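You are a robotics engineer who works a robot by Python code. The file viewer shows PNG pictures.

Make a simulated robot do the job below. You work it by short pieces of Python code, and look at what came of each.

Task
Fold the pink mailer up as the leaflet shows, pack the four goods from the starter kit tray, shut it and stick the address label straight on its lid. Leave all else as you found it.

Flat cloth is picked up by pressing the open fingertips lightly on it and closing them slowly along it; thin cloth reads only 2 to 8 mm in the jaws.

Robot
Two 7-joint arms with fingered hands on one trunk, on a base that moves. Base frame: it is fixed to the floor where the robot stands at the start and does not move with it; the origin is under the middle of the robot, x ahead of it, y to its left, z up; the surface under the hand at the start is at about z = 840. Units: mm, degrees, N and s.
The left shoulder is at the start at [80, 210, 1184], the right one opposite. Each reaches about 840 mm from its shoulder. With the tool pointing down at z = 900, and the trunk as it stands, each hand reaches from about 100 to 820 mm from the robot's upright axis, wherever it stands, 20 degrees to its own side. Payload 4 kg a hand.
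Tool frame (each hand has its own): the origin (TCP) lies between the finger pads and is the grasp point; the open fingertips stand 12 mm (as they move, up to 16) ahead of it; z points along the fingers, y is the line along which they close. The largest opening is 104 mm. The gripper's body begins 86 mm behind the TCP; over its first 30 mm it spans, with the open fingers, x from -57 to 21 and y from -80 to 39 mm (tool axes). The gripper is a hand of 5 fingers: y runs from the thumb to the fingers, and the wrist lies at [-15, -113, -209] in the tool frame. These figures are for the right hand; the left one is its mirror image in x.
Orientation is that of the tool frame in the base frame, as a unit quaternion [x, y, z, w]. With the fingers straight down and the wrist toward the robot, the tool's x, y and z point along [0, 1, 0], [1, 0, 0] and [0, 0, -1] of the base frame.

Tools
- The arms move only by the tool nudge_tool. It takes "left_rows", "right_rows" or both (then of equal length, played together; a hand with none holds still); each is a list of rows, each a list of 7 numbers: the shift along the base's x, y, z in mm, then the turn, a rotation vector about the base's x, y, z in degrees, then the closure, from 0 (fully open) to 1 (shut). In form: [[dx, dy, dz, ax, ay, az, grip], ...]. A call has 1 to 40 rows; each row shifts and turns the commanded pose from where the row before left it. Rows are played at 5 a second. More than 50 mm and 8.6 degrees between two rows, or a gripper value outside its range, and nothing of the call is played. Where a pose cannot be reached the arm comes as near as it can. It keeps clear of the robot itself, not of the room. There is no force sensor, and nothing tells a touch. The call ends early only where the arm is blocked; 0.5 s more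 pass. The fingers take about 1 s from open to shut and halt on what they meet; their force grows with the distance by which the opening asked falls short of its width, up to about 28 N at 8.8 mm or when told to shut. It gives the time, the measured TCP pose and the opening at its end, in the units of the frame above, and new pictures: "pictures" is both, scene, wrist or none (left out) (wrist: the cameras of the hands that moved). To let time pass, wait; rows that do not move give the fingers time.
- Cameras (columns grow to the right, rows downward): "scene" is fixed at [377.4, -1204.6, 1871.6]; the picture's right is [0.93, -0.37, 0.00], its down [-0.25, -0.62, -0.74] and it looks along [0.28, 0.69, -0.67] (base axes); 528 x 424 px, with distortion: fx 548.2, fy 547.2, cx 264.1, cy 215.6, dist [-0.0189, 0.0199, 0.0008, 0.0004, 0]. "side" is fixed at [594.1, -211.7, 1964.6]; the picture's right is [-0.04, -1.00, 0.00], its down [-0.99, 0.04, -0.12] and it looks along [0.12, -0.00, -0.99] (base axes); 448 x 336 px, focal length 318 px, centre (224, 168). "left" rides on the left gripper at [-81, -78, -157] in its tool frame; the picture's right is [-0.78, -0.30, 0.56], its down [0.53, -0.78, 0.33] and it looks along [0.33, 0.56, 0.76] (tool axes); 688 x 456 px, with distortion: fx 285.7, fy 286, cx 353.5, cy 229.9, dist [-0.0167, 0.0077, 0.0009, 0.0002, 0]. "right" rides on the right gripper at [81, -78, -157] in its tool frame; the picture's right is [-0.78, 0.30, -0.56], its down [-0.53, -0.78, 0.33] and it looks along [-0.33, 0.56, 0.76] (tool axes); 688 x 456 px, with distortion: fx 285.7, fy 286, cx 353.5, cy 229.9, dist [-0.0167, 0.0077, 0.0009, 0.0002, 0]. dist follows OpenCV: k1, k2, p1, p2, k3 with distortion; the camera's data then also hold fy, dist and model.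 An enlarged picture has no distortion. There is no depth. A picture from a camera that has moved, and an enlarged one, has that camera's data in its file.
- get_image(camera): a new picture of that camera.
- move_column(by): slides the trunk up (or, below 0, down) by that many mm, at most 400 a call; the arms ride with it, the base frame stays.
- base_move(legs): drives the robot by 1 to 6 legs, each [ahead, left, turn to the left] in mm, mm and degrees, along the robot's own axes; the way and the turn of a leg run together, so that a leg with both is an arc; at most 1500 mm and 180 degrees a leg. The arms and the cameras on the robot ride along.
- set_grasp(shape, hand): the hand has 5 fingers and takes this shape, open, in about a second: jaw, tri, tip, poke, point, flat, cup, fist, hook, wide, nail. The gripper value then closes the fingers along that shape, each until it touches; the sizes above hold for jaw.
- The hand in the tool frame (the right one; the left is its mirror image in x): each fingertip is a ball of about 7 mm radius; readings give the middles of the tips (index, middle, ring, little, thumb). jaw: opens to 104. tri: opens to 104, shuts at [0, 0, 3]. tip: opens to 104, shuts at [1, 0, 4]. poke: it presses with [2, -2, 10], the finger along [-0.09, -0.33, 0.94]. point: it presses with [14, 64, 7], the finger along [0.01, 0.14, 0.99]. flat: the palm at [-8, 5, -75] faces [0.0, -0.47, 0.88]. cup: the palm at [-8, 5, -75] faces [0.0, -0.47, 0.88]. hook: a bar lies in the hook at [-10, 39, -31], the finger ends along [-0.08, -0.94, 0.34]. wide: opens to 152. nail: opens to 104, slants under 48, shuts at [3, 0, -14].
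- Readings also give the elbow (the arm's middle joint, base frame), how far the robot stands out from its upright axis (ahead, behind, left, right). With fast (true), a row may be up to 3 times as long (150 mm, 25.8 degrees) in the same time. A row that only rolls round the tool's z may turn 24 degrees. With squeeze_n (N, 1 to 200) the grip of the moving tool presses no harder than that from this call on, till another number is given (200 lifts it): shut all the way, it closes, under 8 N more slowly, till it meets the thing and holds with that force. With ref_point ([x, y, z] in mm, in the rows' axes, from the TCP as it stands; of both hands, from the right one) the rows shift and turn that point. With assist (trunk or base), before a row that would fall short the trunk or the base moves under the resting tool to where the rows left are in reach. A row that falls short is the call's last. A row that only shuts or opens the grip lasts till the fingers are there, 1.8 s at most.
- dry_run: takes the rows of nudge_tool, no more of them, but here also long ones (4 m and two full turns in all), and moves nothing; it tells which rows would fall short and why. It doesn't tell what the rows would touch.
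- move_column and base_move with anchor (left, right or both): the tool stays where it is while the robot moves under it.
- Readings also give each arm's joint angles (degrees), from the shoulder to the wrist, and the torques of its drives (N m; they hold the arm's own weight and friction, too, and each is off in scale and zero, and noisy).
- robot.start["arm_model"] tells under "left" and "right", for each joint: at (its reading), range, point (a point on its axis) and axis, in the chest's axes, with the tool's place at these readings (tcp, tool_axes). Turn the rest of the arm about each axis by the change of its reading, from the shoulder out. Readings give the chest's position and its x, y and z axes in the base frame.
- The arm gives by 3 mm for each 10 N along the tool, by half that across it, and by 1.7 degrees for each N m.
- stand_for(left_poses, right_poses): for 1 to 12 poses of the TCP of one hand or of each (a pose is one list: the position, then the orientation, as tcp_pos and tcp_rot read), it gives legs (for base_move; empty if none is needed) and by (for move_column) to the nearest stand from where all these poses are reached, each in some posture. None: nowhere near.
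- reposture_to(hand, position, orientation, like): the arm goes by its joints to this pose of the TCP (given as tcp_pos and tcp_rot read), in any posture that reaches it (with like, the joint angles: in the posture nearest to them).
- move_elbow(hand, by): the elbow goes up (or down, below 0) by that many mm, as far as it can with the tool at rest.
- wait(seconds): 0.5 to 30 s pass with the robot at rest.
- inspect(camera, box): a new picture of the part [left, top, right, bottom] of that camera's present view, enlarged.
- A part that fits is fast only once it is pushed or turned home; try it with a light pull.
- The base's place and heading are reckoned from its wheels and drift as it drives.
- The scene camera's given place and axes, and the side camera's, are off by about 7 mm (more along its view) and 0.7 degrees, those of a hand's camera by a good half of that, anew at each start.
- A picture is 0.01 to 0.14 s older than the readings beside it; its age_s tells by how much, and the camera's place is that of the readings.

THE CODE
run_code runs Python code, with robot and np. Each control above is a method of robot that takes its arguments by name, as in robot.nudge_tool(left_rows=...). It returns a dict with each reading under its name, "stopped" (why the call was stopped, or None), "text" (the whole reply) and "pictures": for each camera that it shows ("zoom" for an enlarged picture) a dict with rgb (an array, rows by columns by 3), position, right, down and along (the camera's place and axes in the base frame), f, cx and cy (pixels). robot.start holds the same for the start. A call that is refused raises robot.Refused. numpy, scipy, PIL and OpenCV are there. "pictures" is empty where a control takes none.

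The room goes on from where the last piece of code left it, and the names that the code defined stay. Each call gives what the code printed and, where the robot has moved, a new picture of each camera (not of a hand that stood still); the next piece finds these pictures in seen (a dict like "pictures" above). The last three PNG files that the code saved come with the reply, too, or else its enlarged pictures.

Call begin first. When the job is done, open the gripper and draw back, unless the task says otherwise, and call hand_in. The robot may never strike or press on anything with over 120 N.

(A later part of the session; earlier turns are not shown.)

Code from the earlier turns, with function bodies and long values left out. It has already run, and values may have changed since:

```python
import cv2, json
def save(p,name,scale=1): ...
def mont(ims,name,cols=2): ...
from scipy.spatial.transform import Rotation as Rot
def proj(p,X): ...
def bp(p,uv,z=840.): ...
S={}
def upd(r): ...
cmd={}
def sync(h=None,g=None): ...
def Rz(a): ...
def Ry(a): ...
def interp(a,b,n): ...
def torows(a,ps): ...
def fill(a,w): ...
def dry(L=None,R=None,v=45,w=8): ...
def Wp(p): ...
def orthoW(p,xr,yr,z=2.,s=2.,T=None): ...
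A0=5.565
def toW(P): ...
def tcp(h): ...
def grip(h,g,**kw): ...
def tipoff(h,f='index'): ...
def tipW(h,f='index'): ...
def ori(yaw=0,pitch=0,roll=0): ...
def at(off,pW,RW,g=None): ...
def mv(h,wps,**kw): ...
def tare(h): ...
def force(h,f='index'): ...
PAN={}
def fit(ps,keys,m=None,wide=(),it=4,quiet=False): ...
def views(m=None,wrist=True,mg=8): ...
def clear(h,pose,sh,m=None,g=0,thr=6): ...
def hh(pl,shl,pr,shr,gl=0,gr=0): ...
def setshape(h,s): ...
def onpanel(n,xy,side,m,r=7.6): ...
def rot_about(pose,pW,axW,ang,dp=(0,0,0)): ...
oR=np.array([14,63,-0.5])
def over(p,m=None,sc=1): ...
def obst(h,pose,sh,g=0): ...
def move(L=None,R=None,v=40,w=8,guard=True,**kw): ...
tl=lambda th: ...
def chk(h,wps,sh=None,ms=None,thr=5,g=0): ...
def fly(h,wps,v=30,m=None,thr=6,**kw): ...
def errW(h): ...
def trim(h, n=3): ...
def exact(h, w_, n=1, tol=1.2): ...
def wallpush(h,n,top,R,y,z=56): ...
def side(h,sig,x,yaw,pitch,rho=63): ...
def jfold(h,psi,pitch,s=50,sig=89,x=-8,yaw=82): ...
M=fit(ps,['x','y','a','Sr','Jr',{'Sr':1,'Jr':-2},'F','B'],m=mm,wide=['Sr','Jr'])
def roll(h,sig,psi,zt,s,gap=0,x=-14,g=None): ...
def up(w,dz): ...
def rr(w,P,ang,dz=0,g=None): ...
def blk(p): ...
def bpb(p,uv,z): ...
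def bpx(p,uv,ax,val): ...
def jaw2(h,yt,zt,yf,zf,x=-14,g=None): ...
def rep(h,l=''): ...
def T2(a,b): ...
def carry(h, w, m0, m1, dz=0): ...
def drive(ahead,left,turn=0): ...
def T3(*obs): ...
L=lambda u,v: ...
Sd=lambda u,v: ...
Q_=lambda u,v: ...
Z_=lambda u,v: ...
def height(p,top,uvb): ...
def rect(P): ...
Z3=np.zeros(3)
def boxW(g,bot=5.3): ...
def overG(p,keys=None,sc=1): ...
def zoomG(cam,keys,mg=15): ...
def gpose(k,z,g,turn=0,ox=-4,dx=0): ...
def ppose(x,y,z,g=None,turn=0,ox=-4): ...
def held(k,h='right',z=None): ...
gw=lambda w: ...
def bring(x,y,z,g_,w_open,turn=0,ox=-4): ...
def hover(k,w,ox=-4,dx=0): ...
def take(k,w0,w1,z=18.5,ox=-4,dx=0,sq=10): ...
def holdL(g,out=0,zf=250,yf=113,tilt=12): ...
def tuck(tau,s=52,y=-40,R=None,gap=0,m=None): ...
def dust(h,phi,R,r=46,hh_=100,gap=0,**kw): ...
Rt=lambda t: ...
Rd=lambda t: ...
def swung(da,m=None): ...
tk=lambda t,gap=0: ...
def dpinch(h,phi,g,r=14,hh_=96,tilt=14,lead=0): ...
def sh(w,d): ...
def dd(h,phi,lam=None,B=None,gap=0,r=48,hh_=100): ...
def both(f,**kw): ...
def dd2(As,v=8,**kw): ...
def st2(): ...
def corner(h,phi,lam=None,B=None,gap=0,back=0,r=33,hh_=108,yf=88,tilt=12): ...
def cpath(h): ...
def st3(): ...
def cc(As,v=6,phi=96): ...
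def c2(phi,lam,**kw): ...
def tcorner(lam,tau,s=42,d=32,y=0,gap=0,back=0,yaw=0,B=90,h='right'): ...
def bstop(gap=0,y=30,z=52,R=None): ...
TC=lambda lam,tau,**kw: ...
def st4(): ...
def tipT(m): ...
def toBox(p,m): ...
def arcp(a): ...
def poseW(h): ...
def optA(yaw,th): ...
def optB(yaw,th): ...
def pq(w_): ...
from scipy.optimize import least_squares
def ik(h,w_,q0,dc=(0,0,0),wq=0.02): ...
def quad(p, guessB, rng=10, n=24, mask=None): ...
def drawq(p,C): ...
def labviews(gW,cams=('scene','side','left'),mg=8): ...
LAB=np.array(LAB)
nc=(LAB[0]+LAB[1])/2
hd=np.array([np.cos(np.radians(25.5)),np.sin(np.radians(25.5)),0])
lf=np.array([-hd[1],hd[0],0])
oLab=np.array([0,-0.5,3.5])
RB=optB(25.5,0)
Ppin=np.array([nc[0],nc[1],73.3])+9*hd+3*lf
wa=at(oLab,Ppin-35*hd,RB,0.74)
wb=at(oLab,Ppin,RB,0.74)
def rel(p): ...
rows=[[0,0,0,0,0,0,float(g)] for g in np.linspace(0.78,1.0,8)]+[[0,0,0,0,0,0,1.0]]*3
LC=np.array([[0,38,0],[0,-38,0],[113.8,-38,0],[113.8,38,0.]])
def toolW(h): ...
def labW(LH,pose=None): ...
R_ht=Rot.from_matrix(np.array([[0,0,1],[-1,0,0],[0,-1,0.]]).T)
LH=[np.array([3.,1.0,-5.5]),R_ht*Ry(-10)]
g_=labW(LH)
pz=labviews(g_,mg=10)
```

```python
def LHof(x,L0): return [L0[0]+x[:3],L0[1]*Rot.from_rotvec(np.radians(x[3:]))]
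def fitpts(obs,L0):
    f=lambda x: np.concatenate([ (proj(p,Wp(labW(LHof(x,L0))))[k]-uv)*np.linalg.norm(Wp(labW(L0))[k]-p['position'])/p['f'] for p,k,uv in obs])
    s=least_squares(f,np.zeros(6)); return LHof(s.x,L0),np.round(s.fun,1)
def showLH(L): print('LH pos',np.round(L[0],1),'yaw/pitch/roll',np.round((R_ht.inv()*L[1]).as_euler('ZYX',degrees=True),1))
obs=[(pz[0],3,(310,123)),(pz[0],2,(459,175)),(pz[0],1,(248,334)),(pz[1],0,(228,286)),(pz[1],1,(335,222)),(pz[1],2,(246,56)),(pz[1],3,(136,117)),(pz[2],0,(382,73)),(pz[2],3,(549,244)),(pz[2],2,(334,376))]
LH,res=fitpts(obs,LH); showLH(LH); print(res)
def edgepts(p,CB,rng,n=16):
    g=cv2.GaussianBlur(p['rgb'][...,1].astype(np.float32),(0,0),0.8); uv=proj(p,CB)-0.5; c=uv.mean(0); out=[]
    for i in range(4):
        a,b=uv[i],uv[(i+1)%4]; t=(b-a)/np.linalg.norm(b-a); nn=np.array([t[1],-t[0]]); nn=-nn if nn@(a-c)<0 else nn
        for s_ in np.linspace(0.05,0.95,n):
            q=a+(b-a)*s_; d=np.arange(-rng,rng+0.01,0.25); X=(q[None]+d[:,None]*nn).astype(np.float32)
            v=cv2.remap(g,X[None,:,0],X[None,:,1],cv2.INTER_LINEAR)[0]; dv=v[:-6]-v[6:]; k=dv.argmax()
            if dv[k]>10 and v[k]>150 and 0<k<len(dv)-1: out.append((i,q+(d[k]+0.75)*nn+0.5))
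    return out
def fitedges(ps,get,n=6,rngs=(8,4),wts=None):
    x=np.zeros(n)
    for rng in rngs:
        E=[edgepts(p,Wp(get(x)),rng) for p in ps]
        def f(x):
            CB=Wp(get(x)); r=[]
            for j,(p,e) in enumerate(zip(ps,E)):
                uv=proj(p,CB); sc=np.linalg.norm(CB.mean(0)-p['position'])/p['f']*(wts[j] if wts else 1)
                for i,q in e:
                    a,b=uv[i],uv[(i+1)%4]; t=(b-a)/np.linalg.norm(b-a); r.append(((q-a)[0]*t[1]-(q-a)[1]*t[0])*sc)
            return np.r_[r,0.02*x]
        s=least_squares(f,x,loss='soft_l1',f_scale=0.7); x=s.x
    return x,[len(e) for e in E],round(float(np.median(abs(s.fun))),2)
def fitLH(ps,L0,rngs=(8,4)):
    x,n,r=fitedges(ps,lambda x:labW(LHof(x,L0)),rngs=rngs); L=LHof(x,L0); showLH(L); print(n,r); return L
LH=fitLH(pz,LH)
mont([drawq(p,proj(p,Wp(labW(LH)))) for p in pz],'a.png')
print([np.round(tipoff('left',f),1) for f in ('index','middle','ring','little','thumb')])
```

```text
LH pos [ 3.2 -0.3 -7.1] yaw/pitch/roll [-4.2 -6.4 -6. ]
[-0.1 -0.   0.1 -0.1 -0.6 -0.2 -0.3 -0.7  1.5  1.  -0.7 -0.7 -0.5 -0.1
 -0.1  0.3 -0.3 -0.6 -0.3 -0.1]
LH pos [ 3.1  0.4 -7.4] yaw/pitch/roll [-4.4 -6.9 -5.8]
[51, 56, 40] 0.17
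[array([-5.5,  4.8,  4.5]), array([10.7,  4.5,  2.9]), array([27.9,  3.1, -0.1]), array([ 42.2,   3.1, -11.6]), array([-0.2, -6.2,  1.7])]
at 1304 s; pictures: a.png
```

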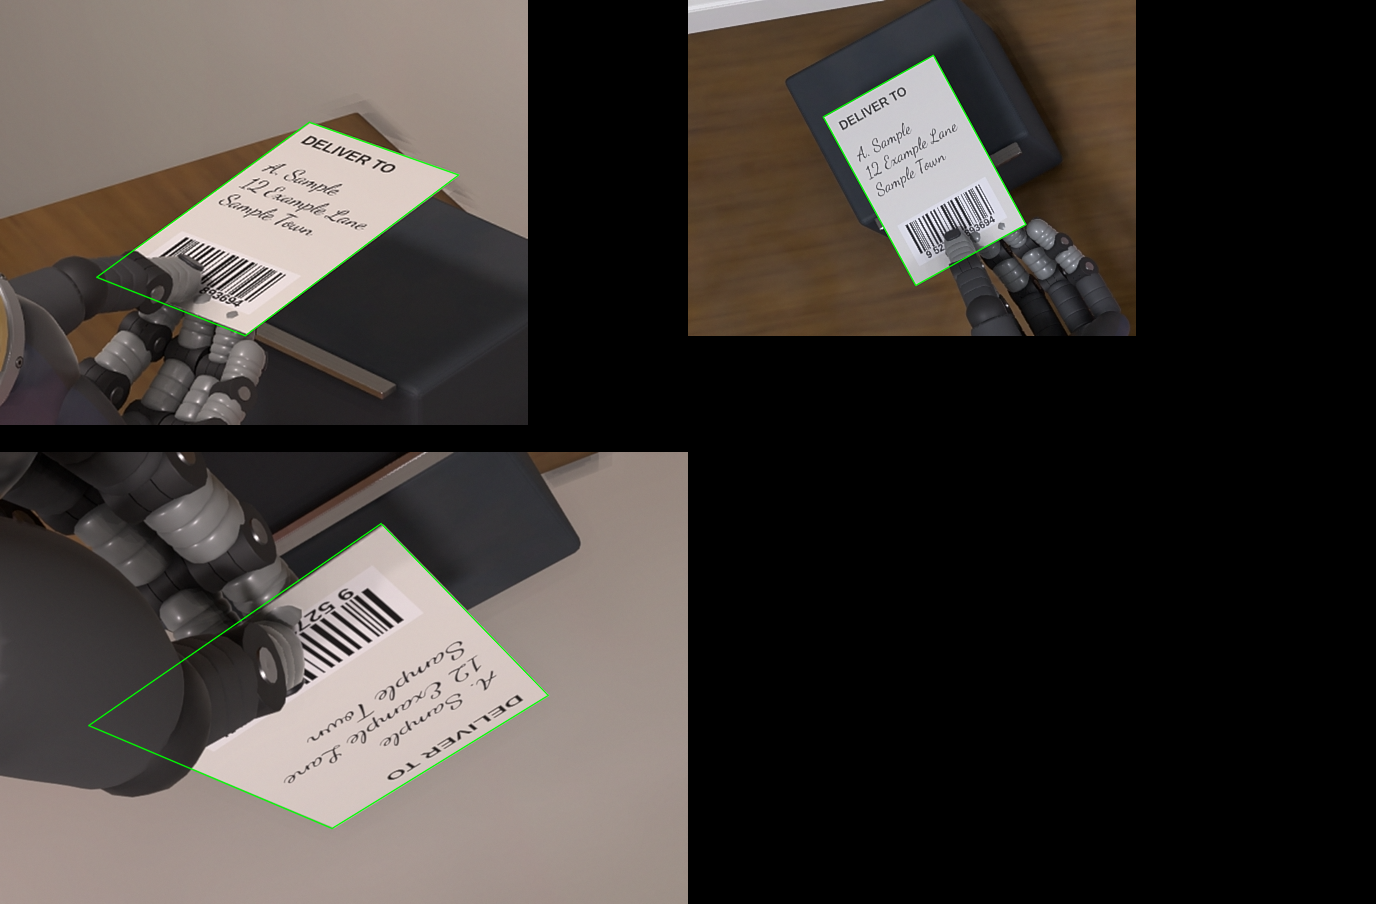

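```python
print(list(PAN.keys())); ln=[k for k in PAN if k.lower().startswith('l')][0]; print(ln,np.round(PAN[ln][3][:,:2].min(0),1),np.round(PAN[ln][3][:,:2].max(0),1))
LP=PAN[ln][3][:,:2]; x0,x1=LP[:,0].min(),LP[:,0].max()
for xx in (x0,(x0+x1)/2,x1): print(blk(onpanel(ln,(xx,0),-1,M,0.9)),blk(onpanel(ln,(xx,0),1,M,0.9)))
def BW(p): return Rz(M['a']).apply(np.array(p,float))+[M['x'],M['y'],0]
ZL=73.0
def place(th,dz=0,d=(0,0),yaw=0,L=None,g=1.0):
    L=L or LH
    Rl=Rz(M['a']+yaw)*Ry(th); far=BW([56.9+d[0],-20+d[1],ZL+0.5+dz]); o=far-Rl.apply([113.8,0,0])
    Rt=Rl*L[1].inv(); return at(L[0],o,Rt,g)
wp_=place(10); print(np.round(toW(wp_[0]),1),[blk(q) for q in labW(LH,wp_)])
qL=np.array([-1,68,-105,109,27,-101,-66.])
def rpress(x,y,z,R=None): return at(oR,BW([x,y,z]),Rz(M['a'])*(R or ori(70,22)),0.0)
for dc in [(0,0,0),(0,0,60),(0,0,110),(-100,0,50),(-150,0,50)]:
    print(dc,ik('left',wp_,qL,dc),ik('left',place(10,60),qL,dc)[0],ik('right',rpress(48,-20,82),np.array([30,70,-70,90,0,-30,60.]),dc))
print(hh(wp_,'jaw',rpress(48,-20,82),'point',1.0,0), clear('left',wp_,'jaw',M,1.0,thr=12), clear('right',rpress(48,-20,82),'point',M,0,thr=12), obst('right',rpress(48,-20,82),'point'))
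```

```text
['base', 'F', 'B', 'lid', 'T', 'eFl', 'eBl', 'Dl', 'Sl', 'Pl', 'Il', 'eFr', 'eBr', 'Dr', 'Sr', 'Pr', 'Ir']
lid [ 148.5 -107.5] [295.5 107.5]
[74.8 -0.  74.1] [74.9  0.  72.3]
[ 1.4  0.  72.8] [ 1.4 -0.  71. ]
[-72.1  -0.   71.5] [-72.1  -0.   69.7]
[-93.   -8.4  91.9] [array([-55.2,  18. ,  93.3]), array([-55.2, -58. ,  93.3]), array([ 56.9, -58. ,  73.5]), array([56.9, 18. , 73.5])]
(0, 0, 0) (array([  -4,   68, -101,  102,   35, -105,  -70]), np.float64(0.0), array([-139.,  218.,  277.]), array([-258.,  -58.,  257.])) [  -5   74  -93  106   42 -112  -73] (array([ 49,  35, -63,  85,  82, -68, -61]), np.float64(0.0), array([-323., -338.,  136.]), array([ -46., -248.,  209.]))
(0, 0, 60) (array([  -5,   63, -108,   96,   29,  -98,  -68]), np.float64(0.0), array([-149.,  217.,  313.]), array([-258.,  -58.,  257.])) [  -4   68 -101  102   35 -105  -70] (array([ 48,  30, -62,  77,  80, -66, -72]), np.float64(0.0), array([-337., -317.,  181.]), array([ -46., -248.,  209.]))
(0, 0, 110) (array([  -6,   58, -112,   89,   25,  -92,  -66]), np.float64(0.0), array([-160.,  213.,  344.]), array([-258.,  -58.,  257.])) [  -4   63 -107   97   30  -99  -68] (array([ 44,  26, -58,  69,  80, -64, -81]), np.float64(0.0), array([-342., -299.,  222.]), array([ -46., -248.,  209.]))
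(-100, 0, 50) (array([  -1,   68, -104,   84,   33,  -86,  -81]), np.float64(0.0), array([-239.,  234.,  328.]), array([-258.,  -58.,  257.])) [  0  73 -98  89  38 -93 -84] (array([ 23,  43, -39,  50,  83, -68, -80]), np.float64(0.0), array([-344., -288.,  207.]), array([ -46., -248.,  209.]))
(-150, 0, 50) (array([  -2,   69, -102,   75,   35,  -80,  -88]), np.float64(0.0), array([-286.,  232.,  334.]), array([-258.,  -58.,  257.])) [  0  75 -97  80  39 -87 -91] (array([ 12,  53, -24,  29,  80, -69, -89]), np.float64(0.1), array([-345., -254.,  242.]), array([ -46., -248.,  209.]))
hands 67 r2-t2 F/m1:-5 lid/m1:-4 T/m1:-4 F/r1:-4 T/r1:-3 lid/r1:-3 lid/m2:-2 lid/i2:3 lid/m2:7 lid/r2:7 Dr/r2:8 Pr/r2:8 Ir/r2:8 lid/m1:10
at 1304 s; pictures: none, as the robot has not moved
```

```python
ZL=71.8+ (56.9+72.1)/147*2.6
for th in (13,15,17): print(th,clear('left',place(th),'jaw',M,1.0,thr=12),'||',clear('left',up(place(th),5),'jaw',M,0.88,thr=12))
r=upd(robot.move_column(by=100)); sync(); print(S['stopped'],np.round(toW(np.array(S['chest position']))),poseW('left')[0],poseW('right')[0])
cmd['left'][2]=1.0
path=[at(Z3,[60,180,200],optB(20,6),1.0),place(16,50,(0,25)),place(16,25)]
chk('left',path); print(dry(L=path))
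```

```text
13 F/m1:-0 F/r1:2 lid/m1:3 T/m1:3 lid/r1:5 T/r1:5 lid/m2:6 || F/m1:2 F/r1:4 lid/m1:4 T/m1:4 lid/m2:6 T/r1:6 lid/r1:6
15 F/m1:4 F/r1:7 lid/m1:8 T/m1:8 lid/r1:9 T/r1:9 lid/m2:10 || F/m1:6 F/r1:8 lid/m1:8 T/m1:8 lid/m2:10 lid/r1:10 T/r1:10
17 F/m1:9 F/r1:11 lid/m1:12 T/m1:12 || F/m1:10
None [-495.    9.  485.] [186.9 266.  221.7] [ -18.6 -217.9  296.1]
0  |  
1  |  
2  |  
every row is in reach
left fingertips at the last pose, as now bent (base frame): [[552.0, -142.0, 966.0], [554.0, -159.0, 965.0], [555.0, -177.0, 965.0], [546.0, -193.0, 968.0], [556.0, -149.0, 976.0]]
at 1306 s; pictures: scene, right, left, side
```

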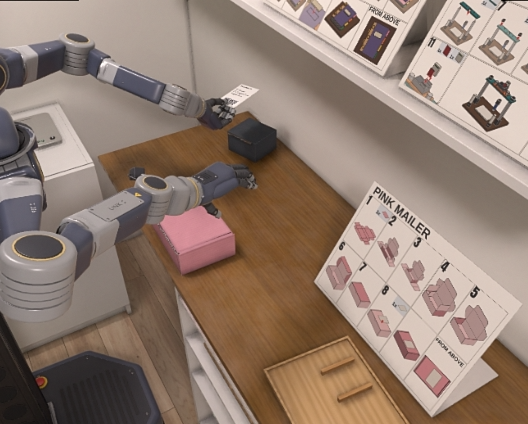

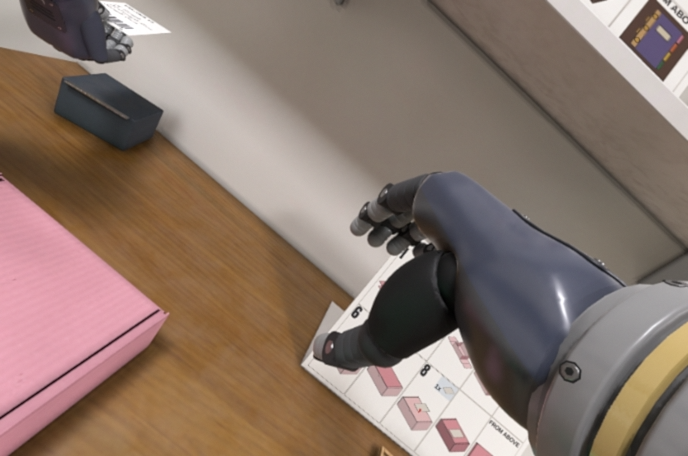

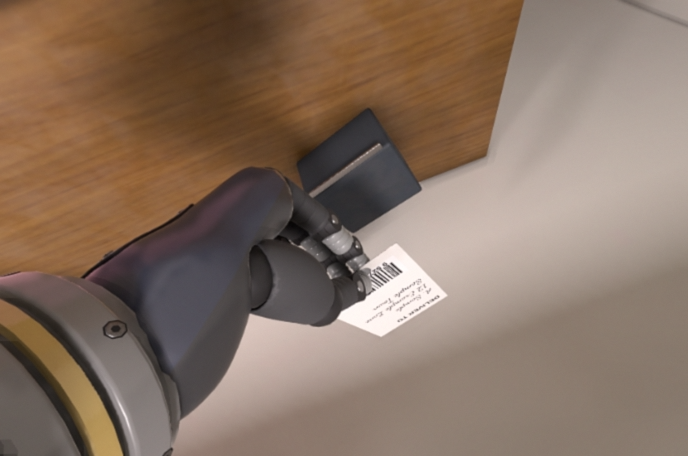

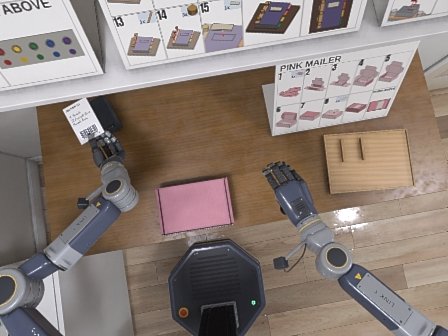

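```python
setshape('right','point'); grip('right',0.0)
wr=[rpress(40,-170,260,ori(45,26)),rpress(48,-110,150)]
chk('right',wr); print(dry(R=wr)); fly('right',wr,v=40)
chk('left',path); fly('left',path,v=22,w=4)
upd(robot.wait(seconds=0.6))
g_=labW(LH); print([blk(q) for q in g_])
pz=labviews(g_,cams=('scene','side','left','right'),mg=10); mont([drawq(p,proj(p,Wp(g_))) for p in pz],'a.png')
```

```text
0  |  
1  |  
every row is in reach
right fingertips at the last pose, as now bent (base frame): [[655.0, -232.0, 993.0], [660.0, -321.0, 1019.0], [673.0, -329.0, 1024.0], [684.0, -333.0, 1028.0], [644.0, -270.0, 1006.0]]
right err [ 1.7 -0.2 -0.1] [0.2 0.3 0. ] w 0.0 J [  55   82 -126   76   -6   40   69] elz 1296
0  |  
1  |  
2  |  
left err [-0.6  1.6  0.9] [-0.1 -0.  -0. ] w 0.0 J [  -1   58 -100   96   29  -99  -77] elz 1169
[array([-52.6,  19.5, 131.9]), array([-52.8, -56.5, 132.1]), array([ 56.6, -56.8, 100.7]), array([ 56.8,  19.2, 100.6])]
at 1317 s; pictures: scene, right, left, side, a.png
```

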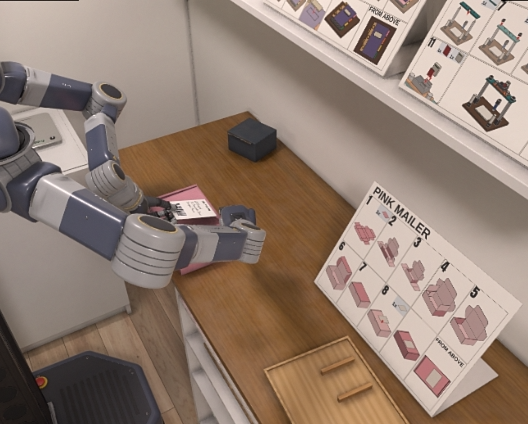

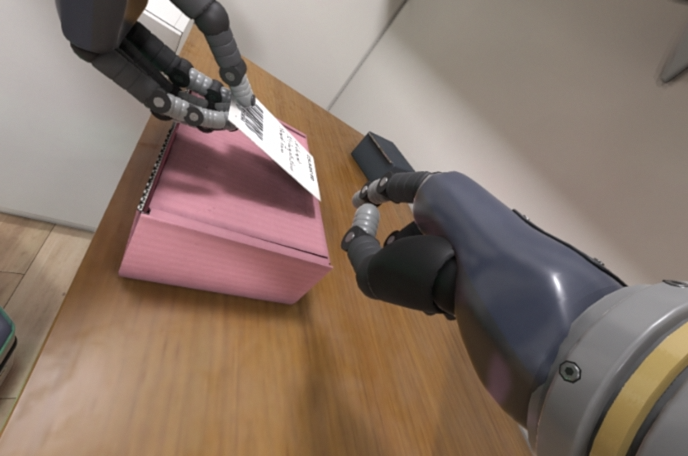

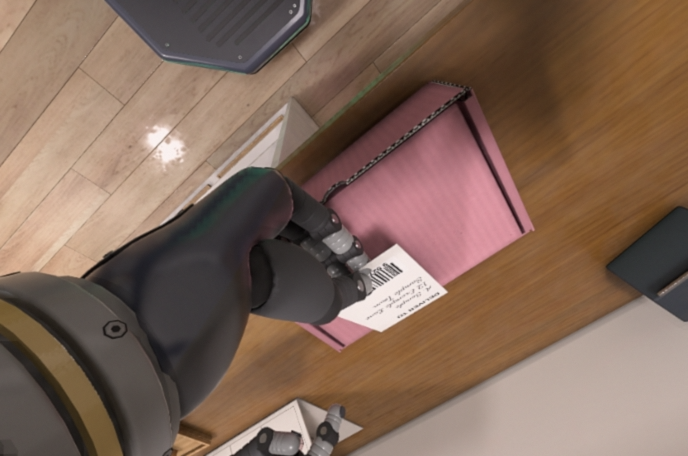

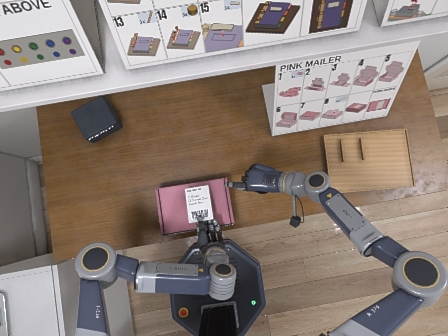

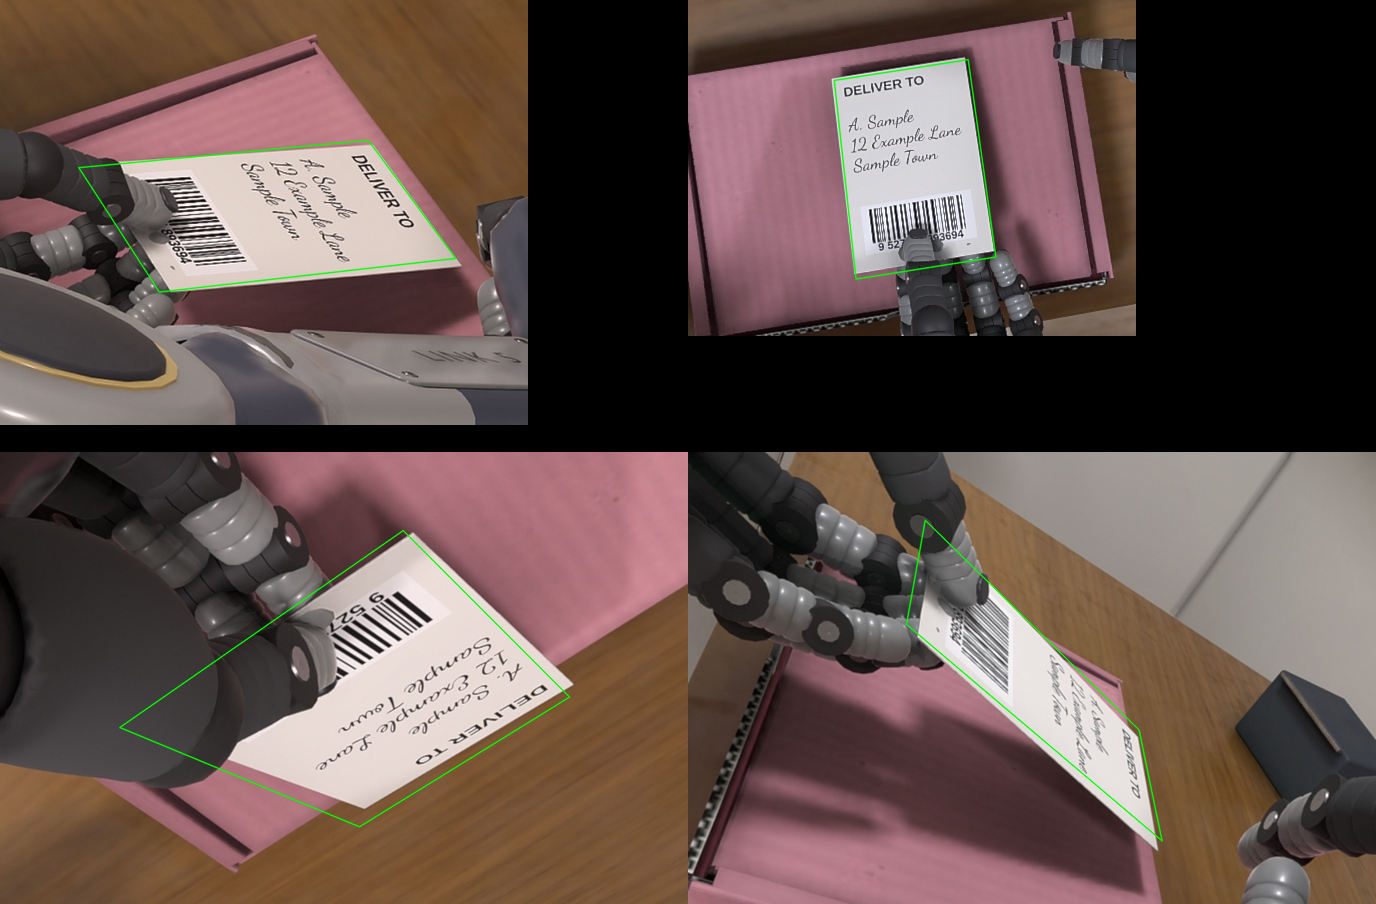

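```python
LH=fitLH(pz,LH,rngs=(22,8,4))
print([blk(q) for q in labW(LH)])
mont([drawq(p,proj(p,Wp(labW(LH)))) for p in pz],'a.png')
pv=views(M); m1=fit(pv[:2],['x','y','a'],m=M,it=2); m2=fit(pv[2:],['x','y','a','lid'],m=M,it=2)
mont([over(p,M) for p in pv],'b.png')
print([np.round(tipoff('left',f),1) for f in ('index','middle','ring','little','thumb')], np.round(tipoff('right','index'),1), np.round(tipoff('right','thumb'),1))
```

```text
LH pos [ 2.6  0.6 -3.6] yaw/pitch/roll [-3.8 -4.8 -4.5]
[50, 58, 46, 49] 0.28
[array([-49.4,  20.3, 131.3]), array([-49.2, -55.7, 129.5]), array([ 59.1, -54.6,  94.4]), array([58.8, 21.4, 96.2])]
fit {'F': 89, 'B': 90.5, 'lid': 90.5, 'T': 90, 'eFl': 90, 'eBl': 90, 'Dl': 88, 'Sl': 90, 'eFr': 90, 'eBr': 90, 'Dr': 88, 'Sr': 90, 'x': -45.2, 'y': 9.2, 'a': 1.6, 'Jl': 180, 'Jr': 180}
fit {'F': 89, 'B': 90.5, 'lid': 90.5, 'T': 90, 'eFl': 90, 'eBl': 90, 'Dl': 88, 'Sl': 90, 'eFr': 90, 'eBr': 90, 'Dr': 88, 'Sr': 90, 'x': -46.2, 'y': 10.7, 'a': 1.6, 'Jl': 180, 'Jr': 180}
[array([-6.3,  5. ,  2.8]), array([10.7,  4.5,  2.9]), array([27.3,  3.8,  0.1]), array([ 42.2,   3.1, -11.6]), array([-0.8, -6.3,  2.5])] [14.2 62.  -0.9] [ 16.7  31.2 -27. ]
at 1317 s; pictures: a.png, b.png
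```

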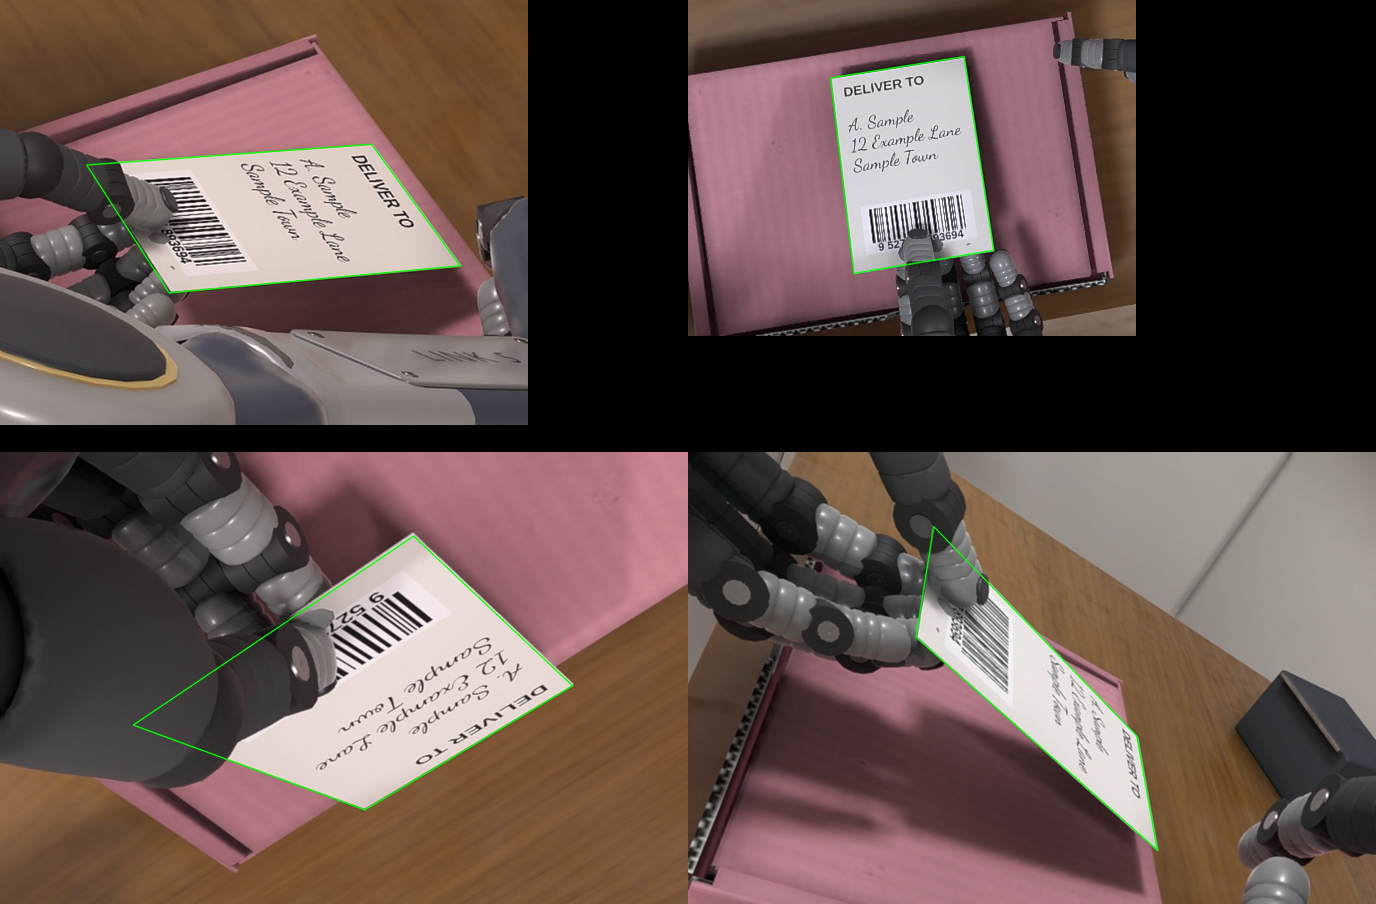

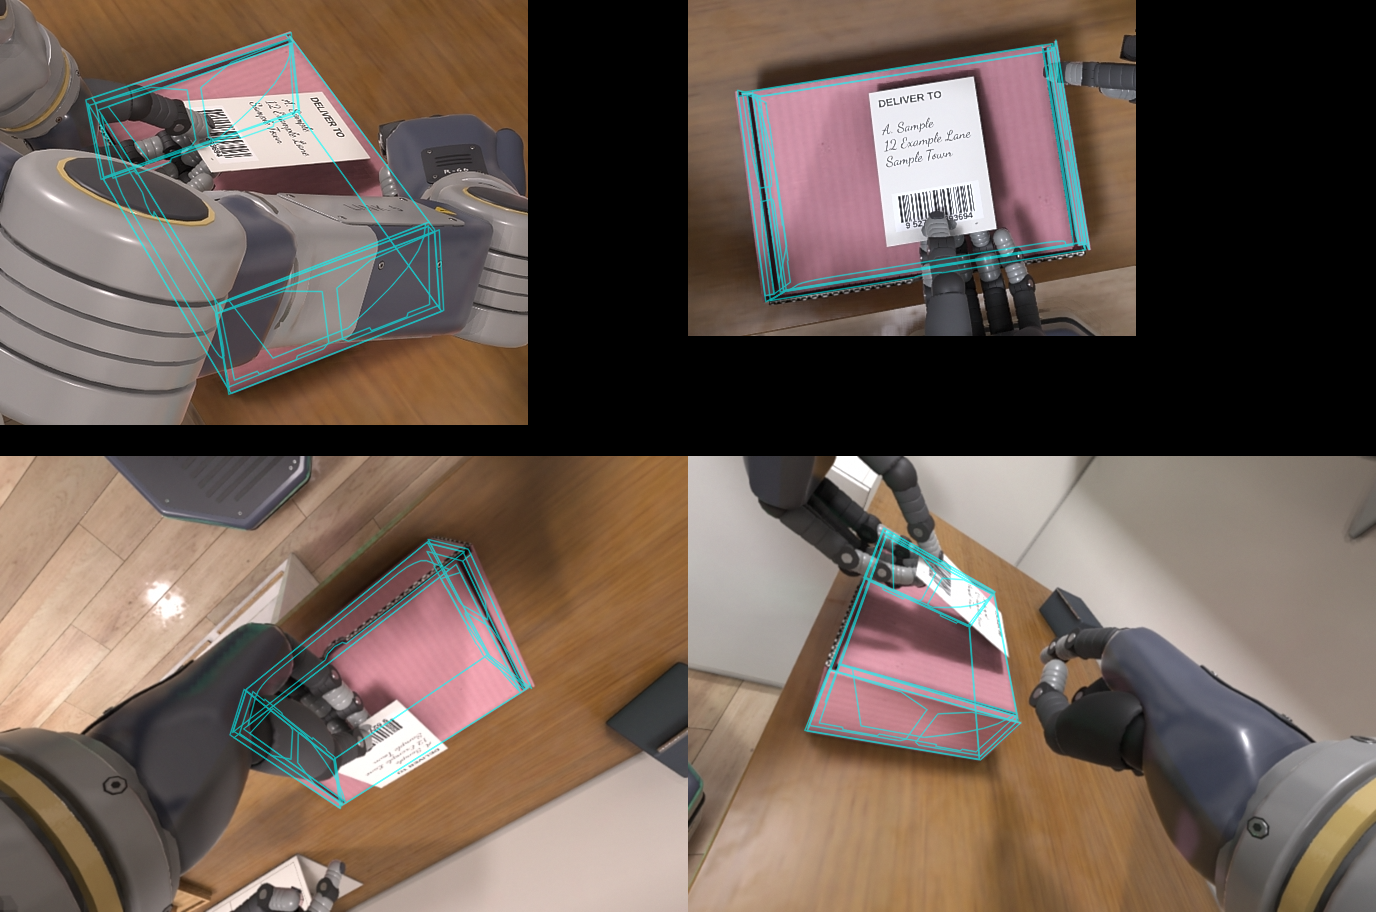

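```python
Rp=ori(75,10)
print(clear('right',rpress(48,-20,83,Rp),'point',M,0,thr=25))
wl=place(16.5,4); wr=[rpress(48,-60,125,Rp),rpress(48,-20,104,Rp)]
print(clear('left',place(16.5,0),'jaw',M,1.0,thr=12)); print(dry(R=wr))
move(L=[up(wl,8),wl],R=wr,v=25,w=6); upd(robot.wait(seconds=0.5))
g_=labW(LH); pz=labviews(g_,cams=('scene','side','left','right'),mg=10)
LH=fitLH(pz,LH,rngs=(16,8,4)); print([blk(q) for q in labW(LH)])
mont([drawq(p,proj(p,Wp(labW(LH)))) for p in pz],'a.png'); st4()
```

```text
lid/i2:3 B/i2:21 lid/m2:21 lid/r2:23 lid/m1:23 lid/t2:23 B/r2:24
F/m1:9 F/r1:12
every row is in reach
right fingertips at the last pose, as now bent (base frame): [[644.0, -143.0, 947.0], [657.0, -224.0, 991.0], [672.0, -230.0, 996.0], [684.0, -232.0, 1000.0], [636.0, -178.0, 968.0]]
left err [-1.2  1.1  0.3] [ 0.1 -0.1 -0. ] w 0.0 J [  -1   56 -104   95   25  -96  -75] elz 1163
right err [-1.4  0.8  0.3] [0.3 0.4 0.3] w 0.0 J [  34   86 -132   76   -8   27   81] elz 1322
LH pos [ 2.9 -2.2 -4.3] yaw/pitch/roll [-2.7 -3.4 -5.3]
[4, 47, 21, 36] 0.3
[array([-53.6,  18.5, 114. ]), array([-52.1, -57.5, 114.3]), array([ 56.3, -55.5,  79.7]), array([54.8, 20.5, 79.4])]
R [-1.   0.7  0.6] th [ 35.2 -53.5 125.5] ix [ 46.4 -20.3 105.3] 0.0 | L [-0.9  0.9  0.5] [-49.1  -9.3 105.9] [-4.1  1.3  2.9]
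at 1319 s; pictures: scene, right, left, side, a.png
```

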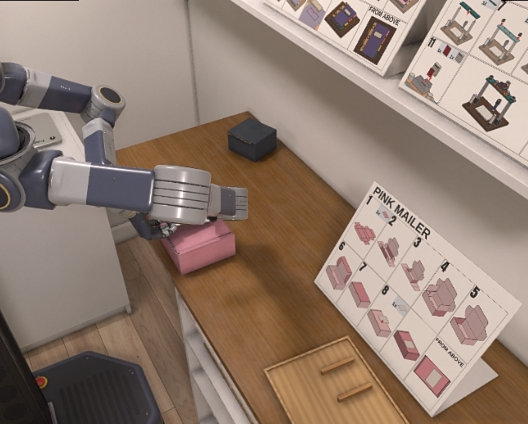

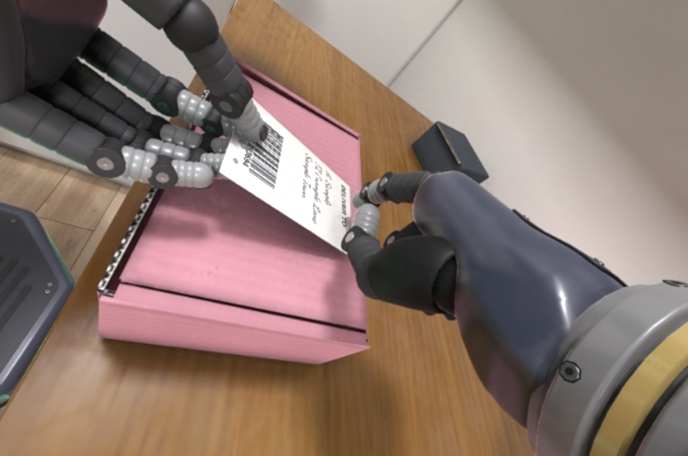

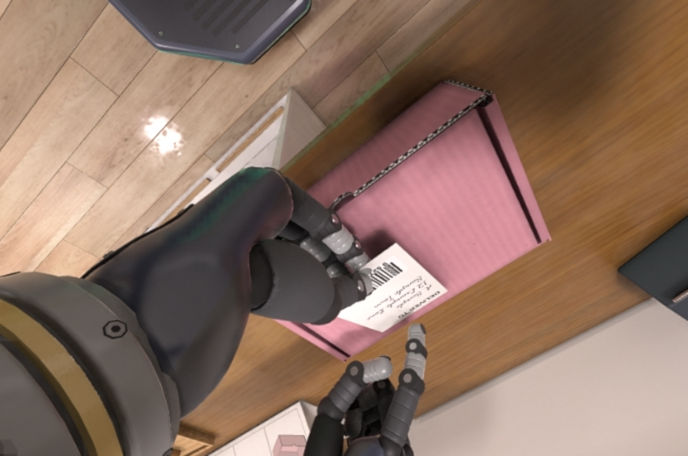

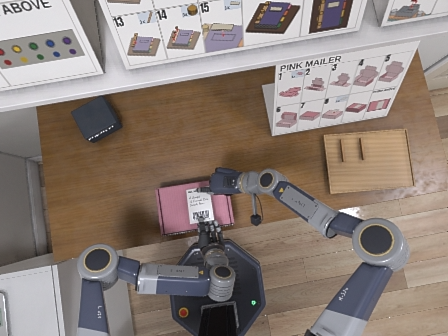

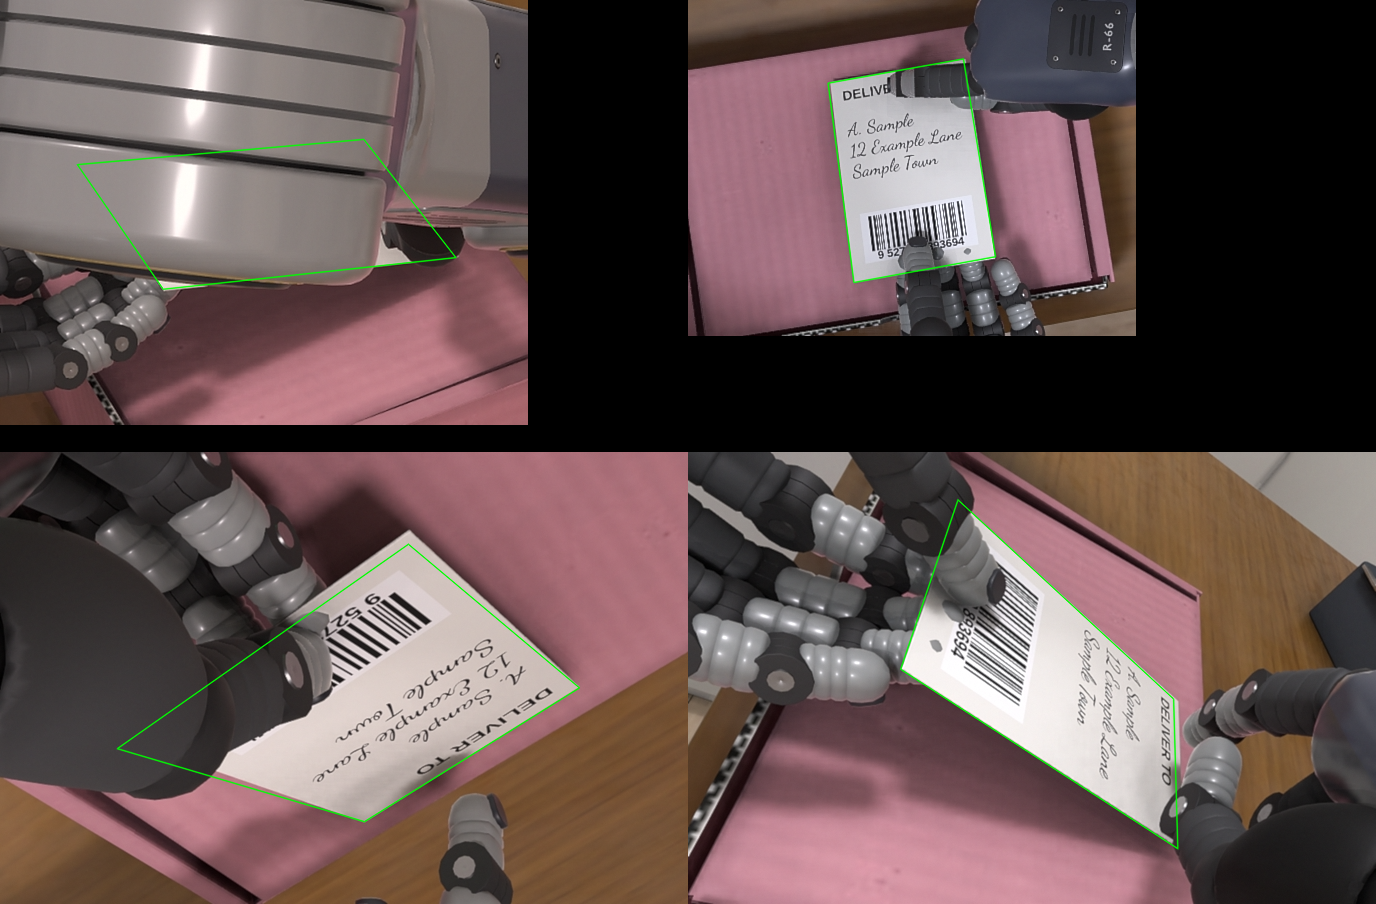

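```python
def lidcheck(p,z=73.):
    im,ok=orthoW(p,(-95,95),(-135,135),z,3.,T=lambda P:Wp(Rz(M['a']).apply(P)+[M['x'],M['y'],0]))
    g=im[...,0].astype(float); out={}
    for nm,yc in (('left gap',109.5),('right gap',-109.5)):
        pts=[]
        for x in np.arange(-60,61,4.):
            r=int((95-x)*3); c0=int((135-yc)*3); seg=g[r-3:r+4,c0-18:c0+19].mean(0)
            if seg.max()-seg.min()>70 and min(seg[0],seg[-1])>110:
                w=np.clip(min(seg[0],seg[-1])-25-seg,0,None); pts.append((x,135-(c0-18+(w*np.arange(37)).sum()/w.sum())/3))
        if len(pts)>4:
            k=np.polyfit(*np.array(pts).T,1); out[nm]=(len(pts),round(np.degrees(k[0]),2),round(k[1],1))
    pts=[]
    for y in np.arange(-100,101,4.):
        c=int((135-y)*3); r0=int((95-76)*3); seg=im[r0-18:r0+19,c-3:c+4,2].astype(float).mean(1); d=seg[2:]-seg[:-2]
        if d.max()>30 and seg[0]<70: pts.append((y,95-(r0-18+d.argmax()+1)/3))
    if len(pts)>4: k=np.polyfit(*np.array(pts).T,1); out['back edge']=(len(pts),round(-np.degrees(k[0]),2),round(k[1],1))
    print(out); return im
ps_=views(M,wrist=False)[1]; im=lidcheck(ps_); save(im,'a.png')
L_=labW(LH); C,n=quad(ps_,Wp(L_),rng=4); print(n,[blk(toW(bp(ps_,C[k],Wp(L_[k])[2]))) for k in range(4)])
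```

```text
{'left gap': (31, np.float64(0.19), np.float64(110.2)), 'right gap': (19, np.float64(-0.01), np.float64(-108.2)), 'back edge': (41, np.float64(0.02), np.float64(75.0))}
[np.int64(22), np.int64(22), np.int64(19), np.int64(24)] [array([-53.8,  18.6, 114. ]), array([-53. , -57.3, 114.3]), array([ 56.5, -56.6,  79.7]), array([55.1, 19.3, 79.4])]
at 1319 s; pictures: a.png
```

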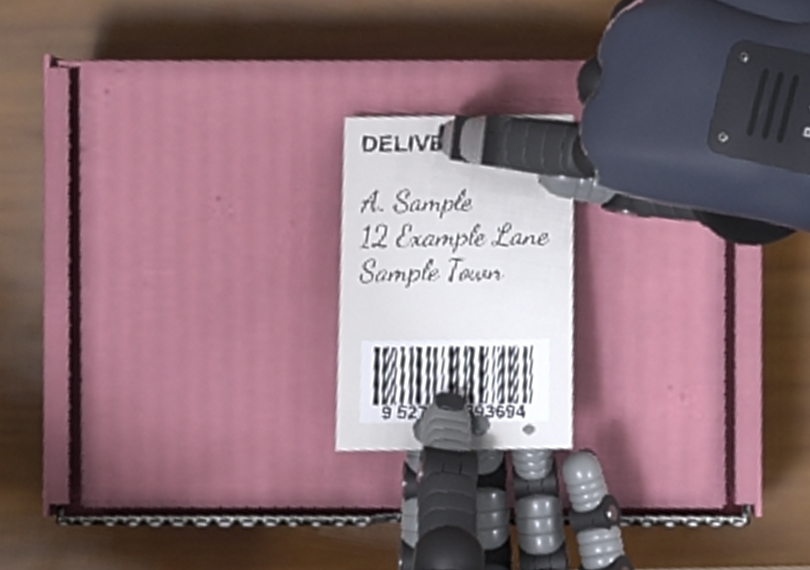

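```python
L_=labW(LH); far=(L_[2]+L_[3])/2
wl=rot_about(cmd['left'],far,[0,0,1],-0.6,dp=Rz(M['a']).apply([1,-0.5,-5.3]))
move(L=[wl],R=[rpress(49,-20.5,91,Rp)],v=10,quiet=True); tare('right'); tare('left'); st4()
for z in (86,84,82.5,81,79.5,78):
    move(R=[rpress(49,-20.5,z,Rp)],v=10,quiet=True); F=force('right'); print(z,F,blk(tipW('right','index')),np.round(errW('right'),1))
    if F[2]>3.5: break
g_=labW(LH); pz=labviews(g_,cams=('side','left','right'),mg=10)
LH=fitLH(pz,LH,rngs=(16,8,4)); print([blk(q) for q in labW(LH)])
mont([drawq(p,proj(p,Wp(labW(LH)))) for p in pz],'a.png'); st4()
```

```text
R [-1.2  1.9  1. ] th [ 36.  -52.9 112.9] ix [ 47.2 -19.6  92.7] 0.0 | L [0.3 0.5 0.8] [-46.8  -9.2 100.9] [0. 0. 0.]
86 [0.2 0.2 0.3] [ 47.5 -21.   88.4] [-0.8  0.6  1.7]
84 [0.7 0.7 0.2] [ 46.5 -21.   86.1] [-1.9  0.5  1.4]
82.5 [-0.3 -0.5  1.5] [ 48.1 -21.2  82.7] [-1.1 -0.3  0.4]
81 [ 0.1 -0.3  2.1] [ 48.3 -20.4  81.8] [-0.9  0.5  1. ]
79.5 [0.9 0.4 2.4] [ 48.5 -20.4  82.6] [-0.2 -0.1  1.4]
78 [ 0.4 -0.1  4.1] [ 48.6 -20.7  82.2] [-0.1 -0.4  2.6]
LH pos [ 2.6 -2.7 -5.6] yaw/pitch/roll [-3.3 -3.5 -4.8]
[44, 13, 28] 0.3
[array([-51.8,  18.7, 110.2]), array([-51.6, -57.3, 110. ]), array([ 56.7, -57. ,  75.2]), array([56.6, 18.9, 75.5])]
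R [-0.1 -0.4  2.6] th [ 37.  -55.3 101.5] ix [ 48.6 -20.7  82.2] 0.0 | L [0.2 0.4 0.8] [-45.  -10.5 100.7] [-0.4  0.1  0.1]
at 1324 s; pictures: scene, right, left, side, a.png
```

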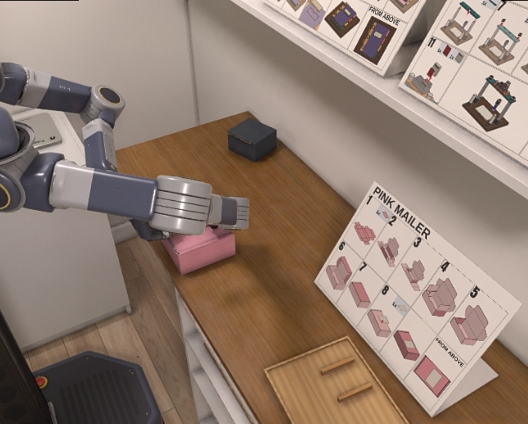

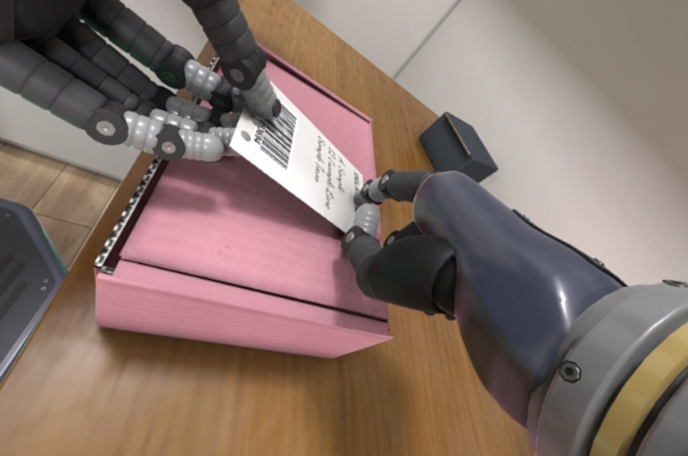

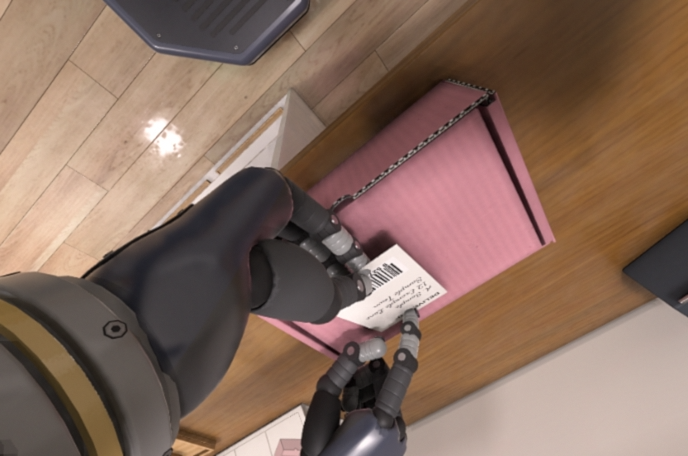

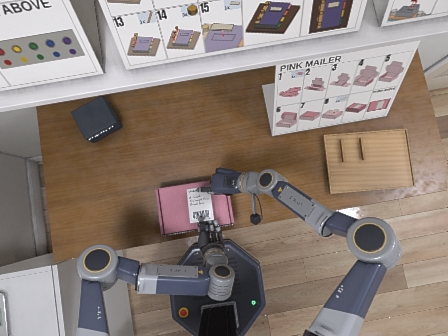

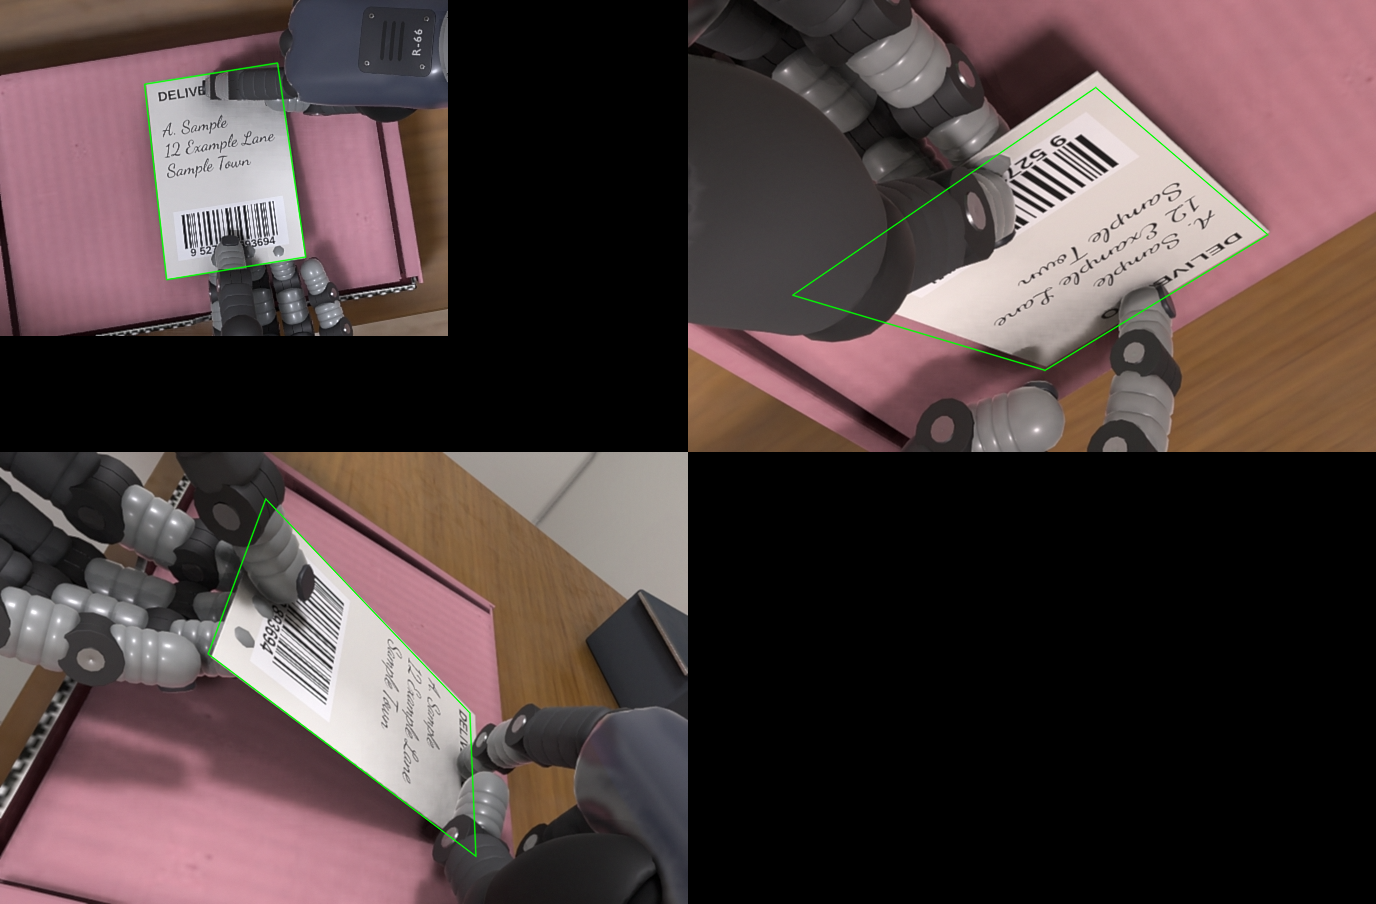

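```python
c=cmd['left']
w1=(c[0]+[0,0,3],c[1],0.87)
rows=torows(c,interp(c,fill(c,w1),5)); upd(robot.nudge_tool(left_rows=rows)); cmd['left']=fill(c,w1); upd(robot.wait(seconds=0.5)); st4()
p1=labviews(labW(LH),cams=('side','right'),mg=10)
move(L=[sh(cmd['left'],[-12,0,0]),sh(cmd['left'],[-30,0,0])],R=[rpress(49,-20.5,76.5,Rp),rpress(49,-20.5,75.5,Rp)],v=6); upd(robot.wait(seconds=0.5)); st4(); print(force('right'))
LT=np.array([BW([x,y,73.2]) for x,y in ((-57,19),(-57,-57),(57,-57),(57,19))])
pz=labviews(LT,cams=('side','right'),mg=10)
mont([p['rgb'] for p in p1]+[drawq(p,proj(p,Wp(LT))) for p in pz],'a.png')
```

```text
R [-0.1  0.1  2.9] th [ 36.9 -54.9 101.9] ix [ 48.7 -20.7  81.5] 0.0 | L [-1.7 -0.6  1.1] [-50.9  -9.4  94.9] [-0.  -0.2 -0.3]
left err [-0.9  1.  -1.3] [ 0.2  0.  -0. ] w 12.7 J [  -2   53 -105   98   23  -99  -72] elz 1150
right err [-0.4  0.2  2.7] [0.5 0.3 0.3] w 96.2 J [  34   82 -132   72   -9   28   78] elz 1299
R [-0.3  0.1  2.7] th [ 36.8 -54.7  99.1] ix [ 47.9 -20.9  77.9] 96.2 | L [-0.6  1.1 -1.3] [-79.6  -8.   92.8] [ 0.5 -0.3 -0.1]
[0.1 0.2 2.8]
at 1329 s; pictures: scene, right, left, side, a.png
```

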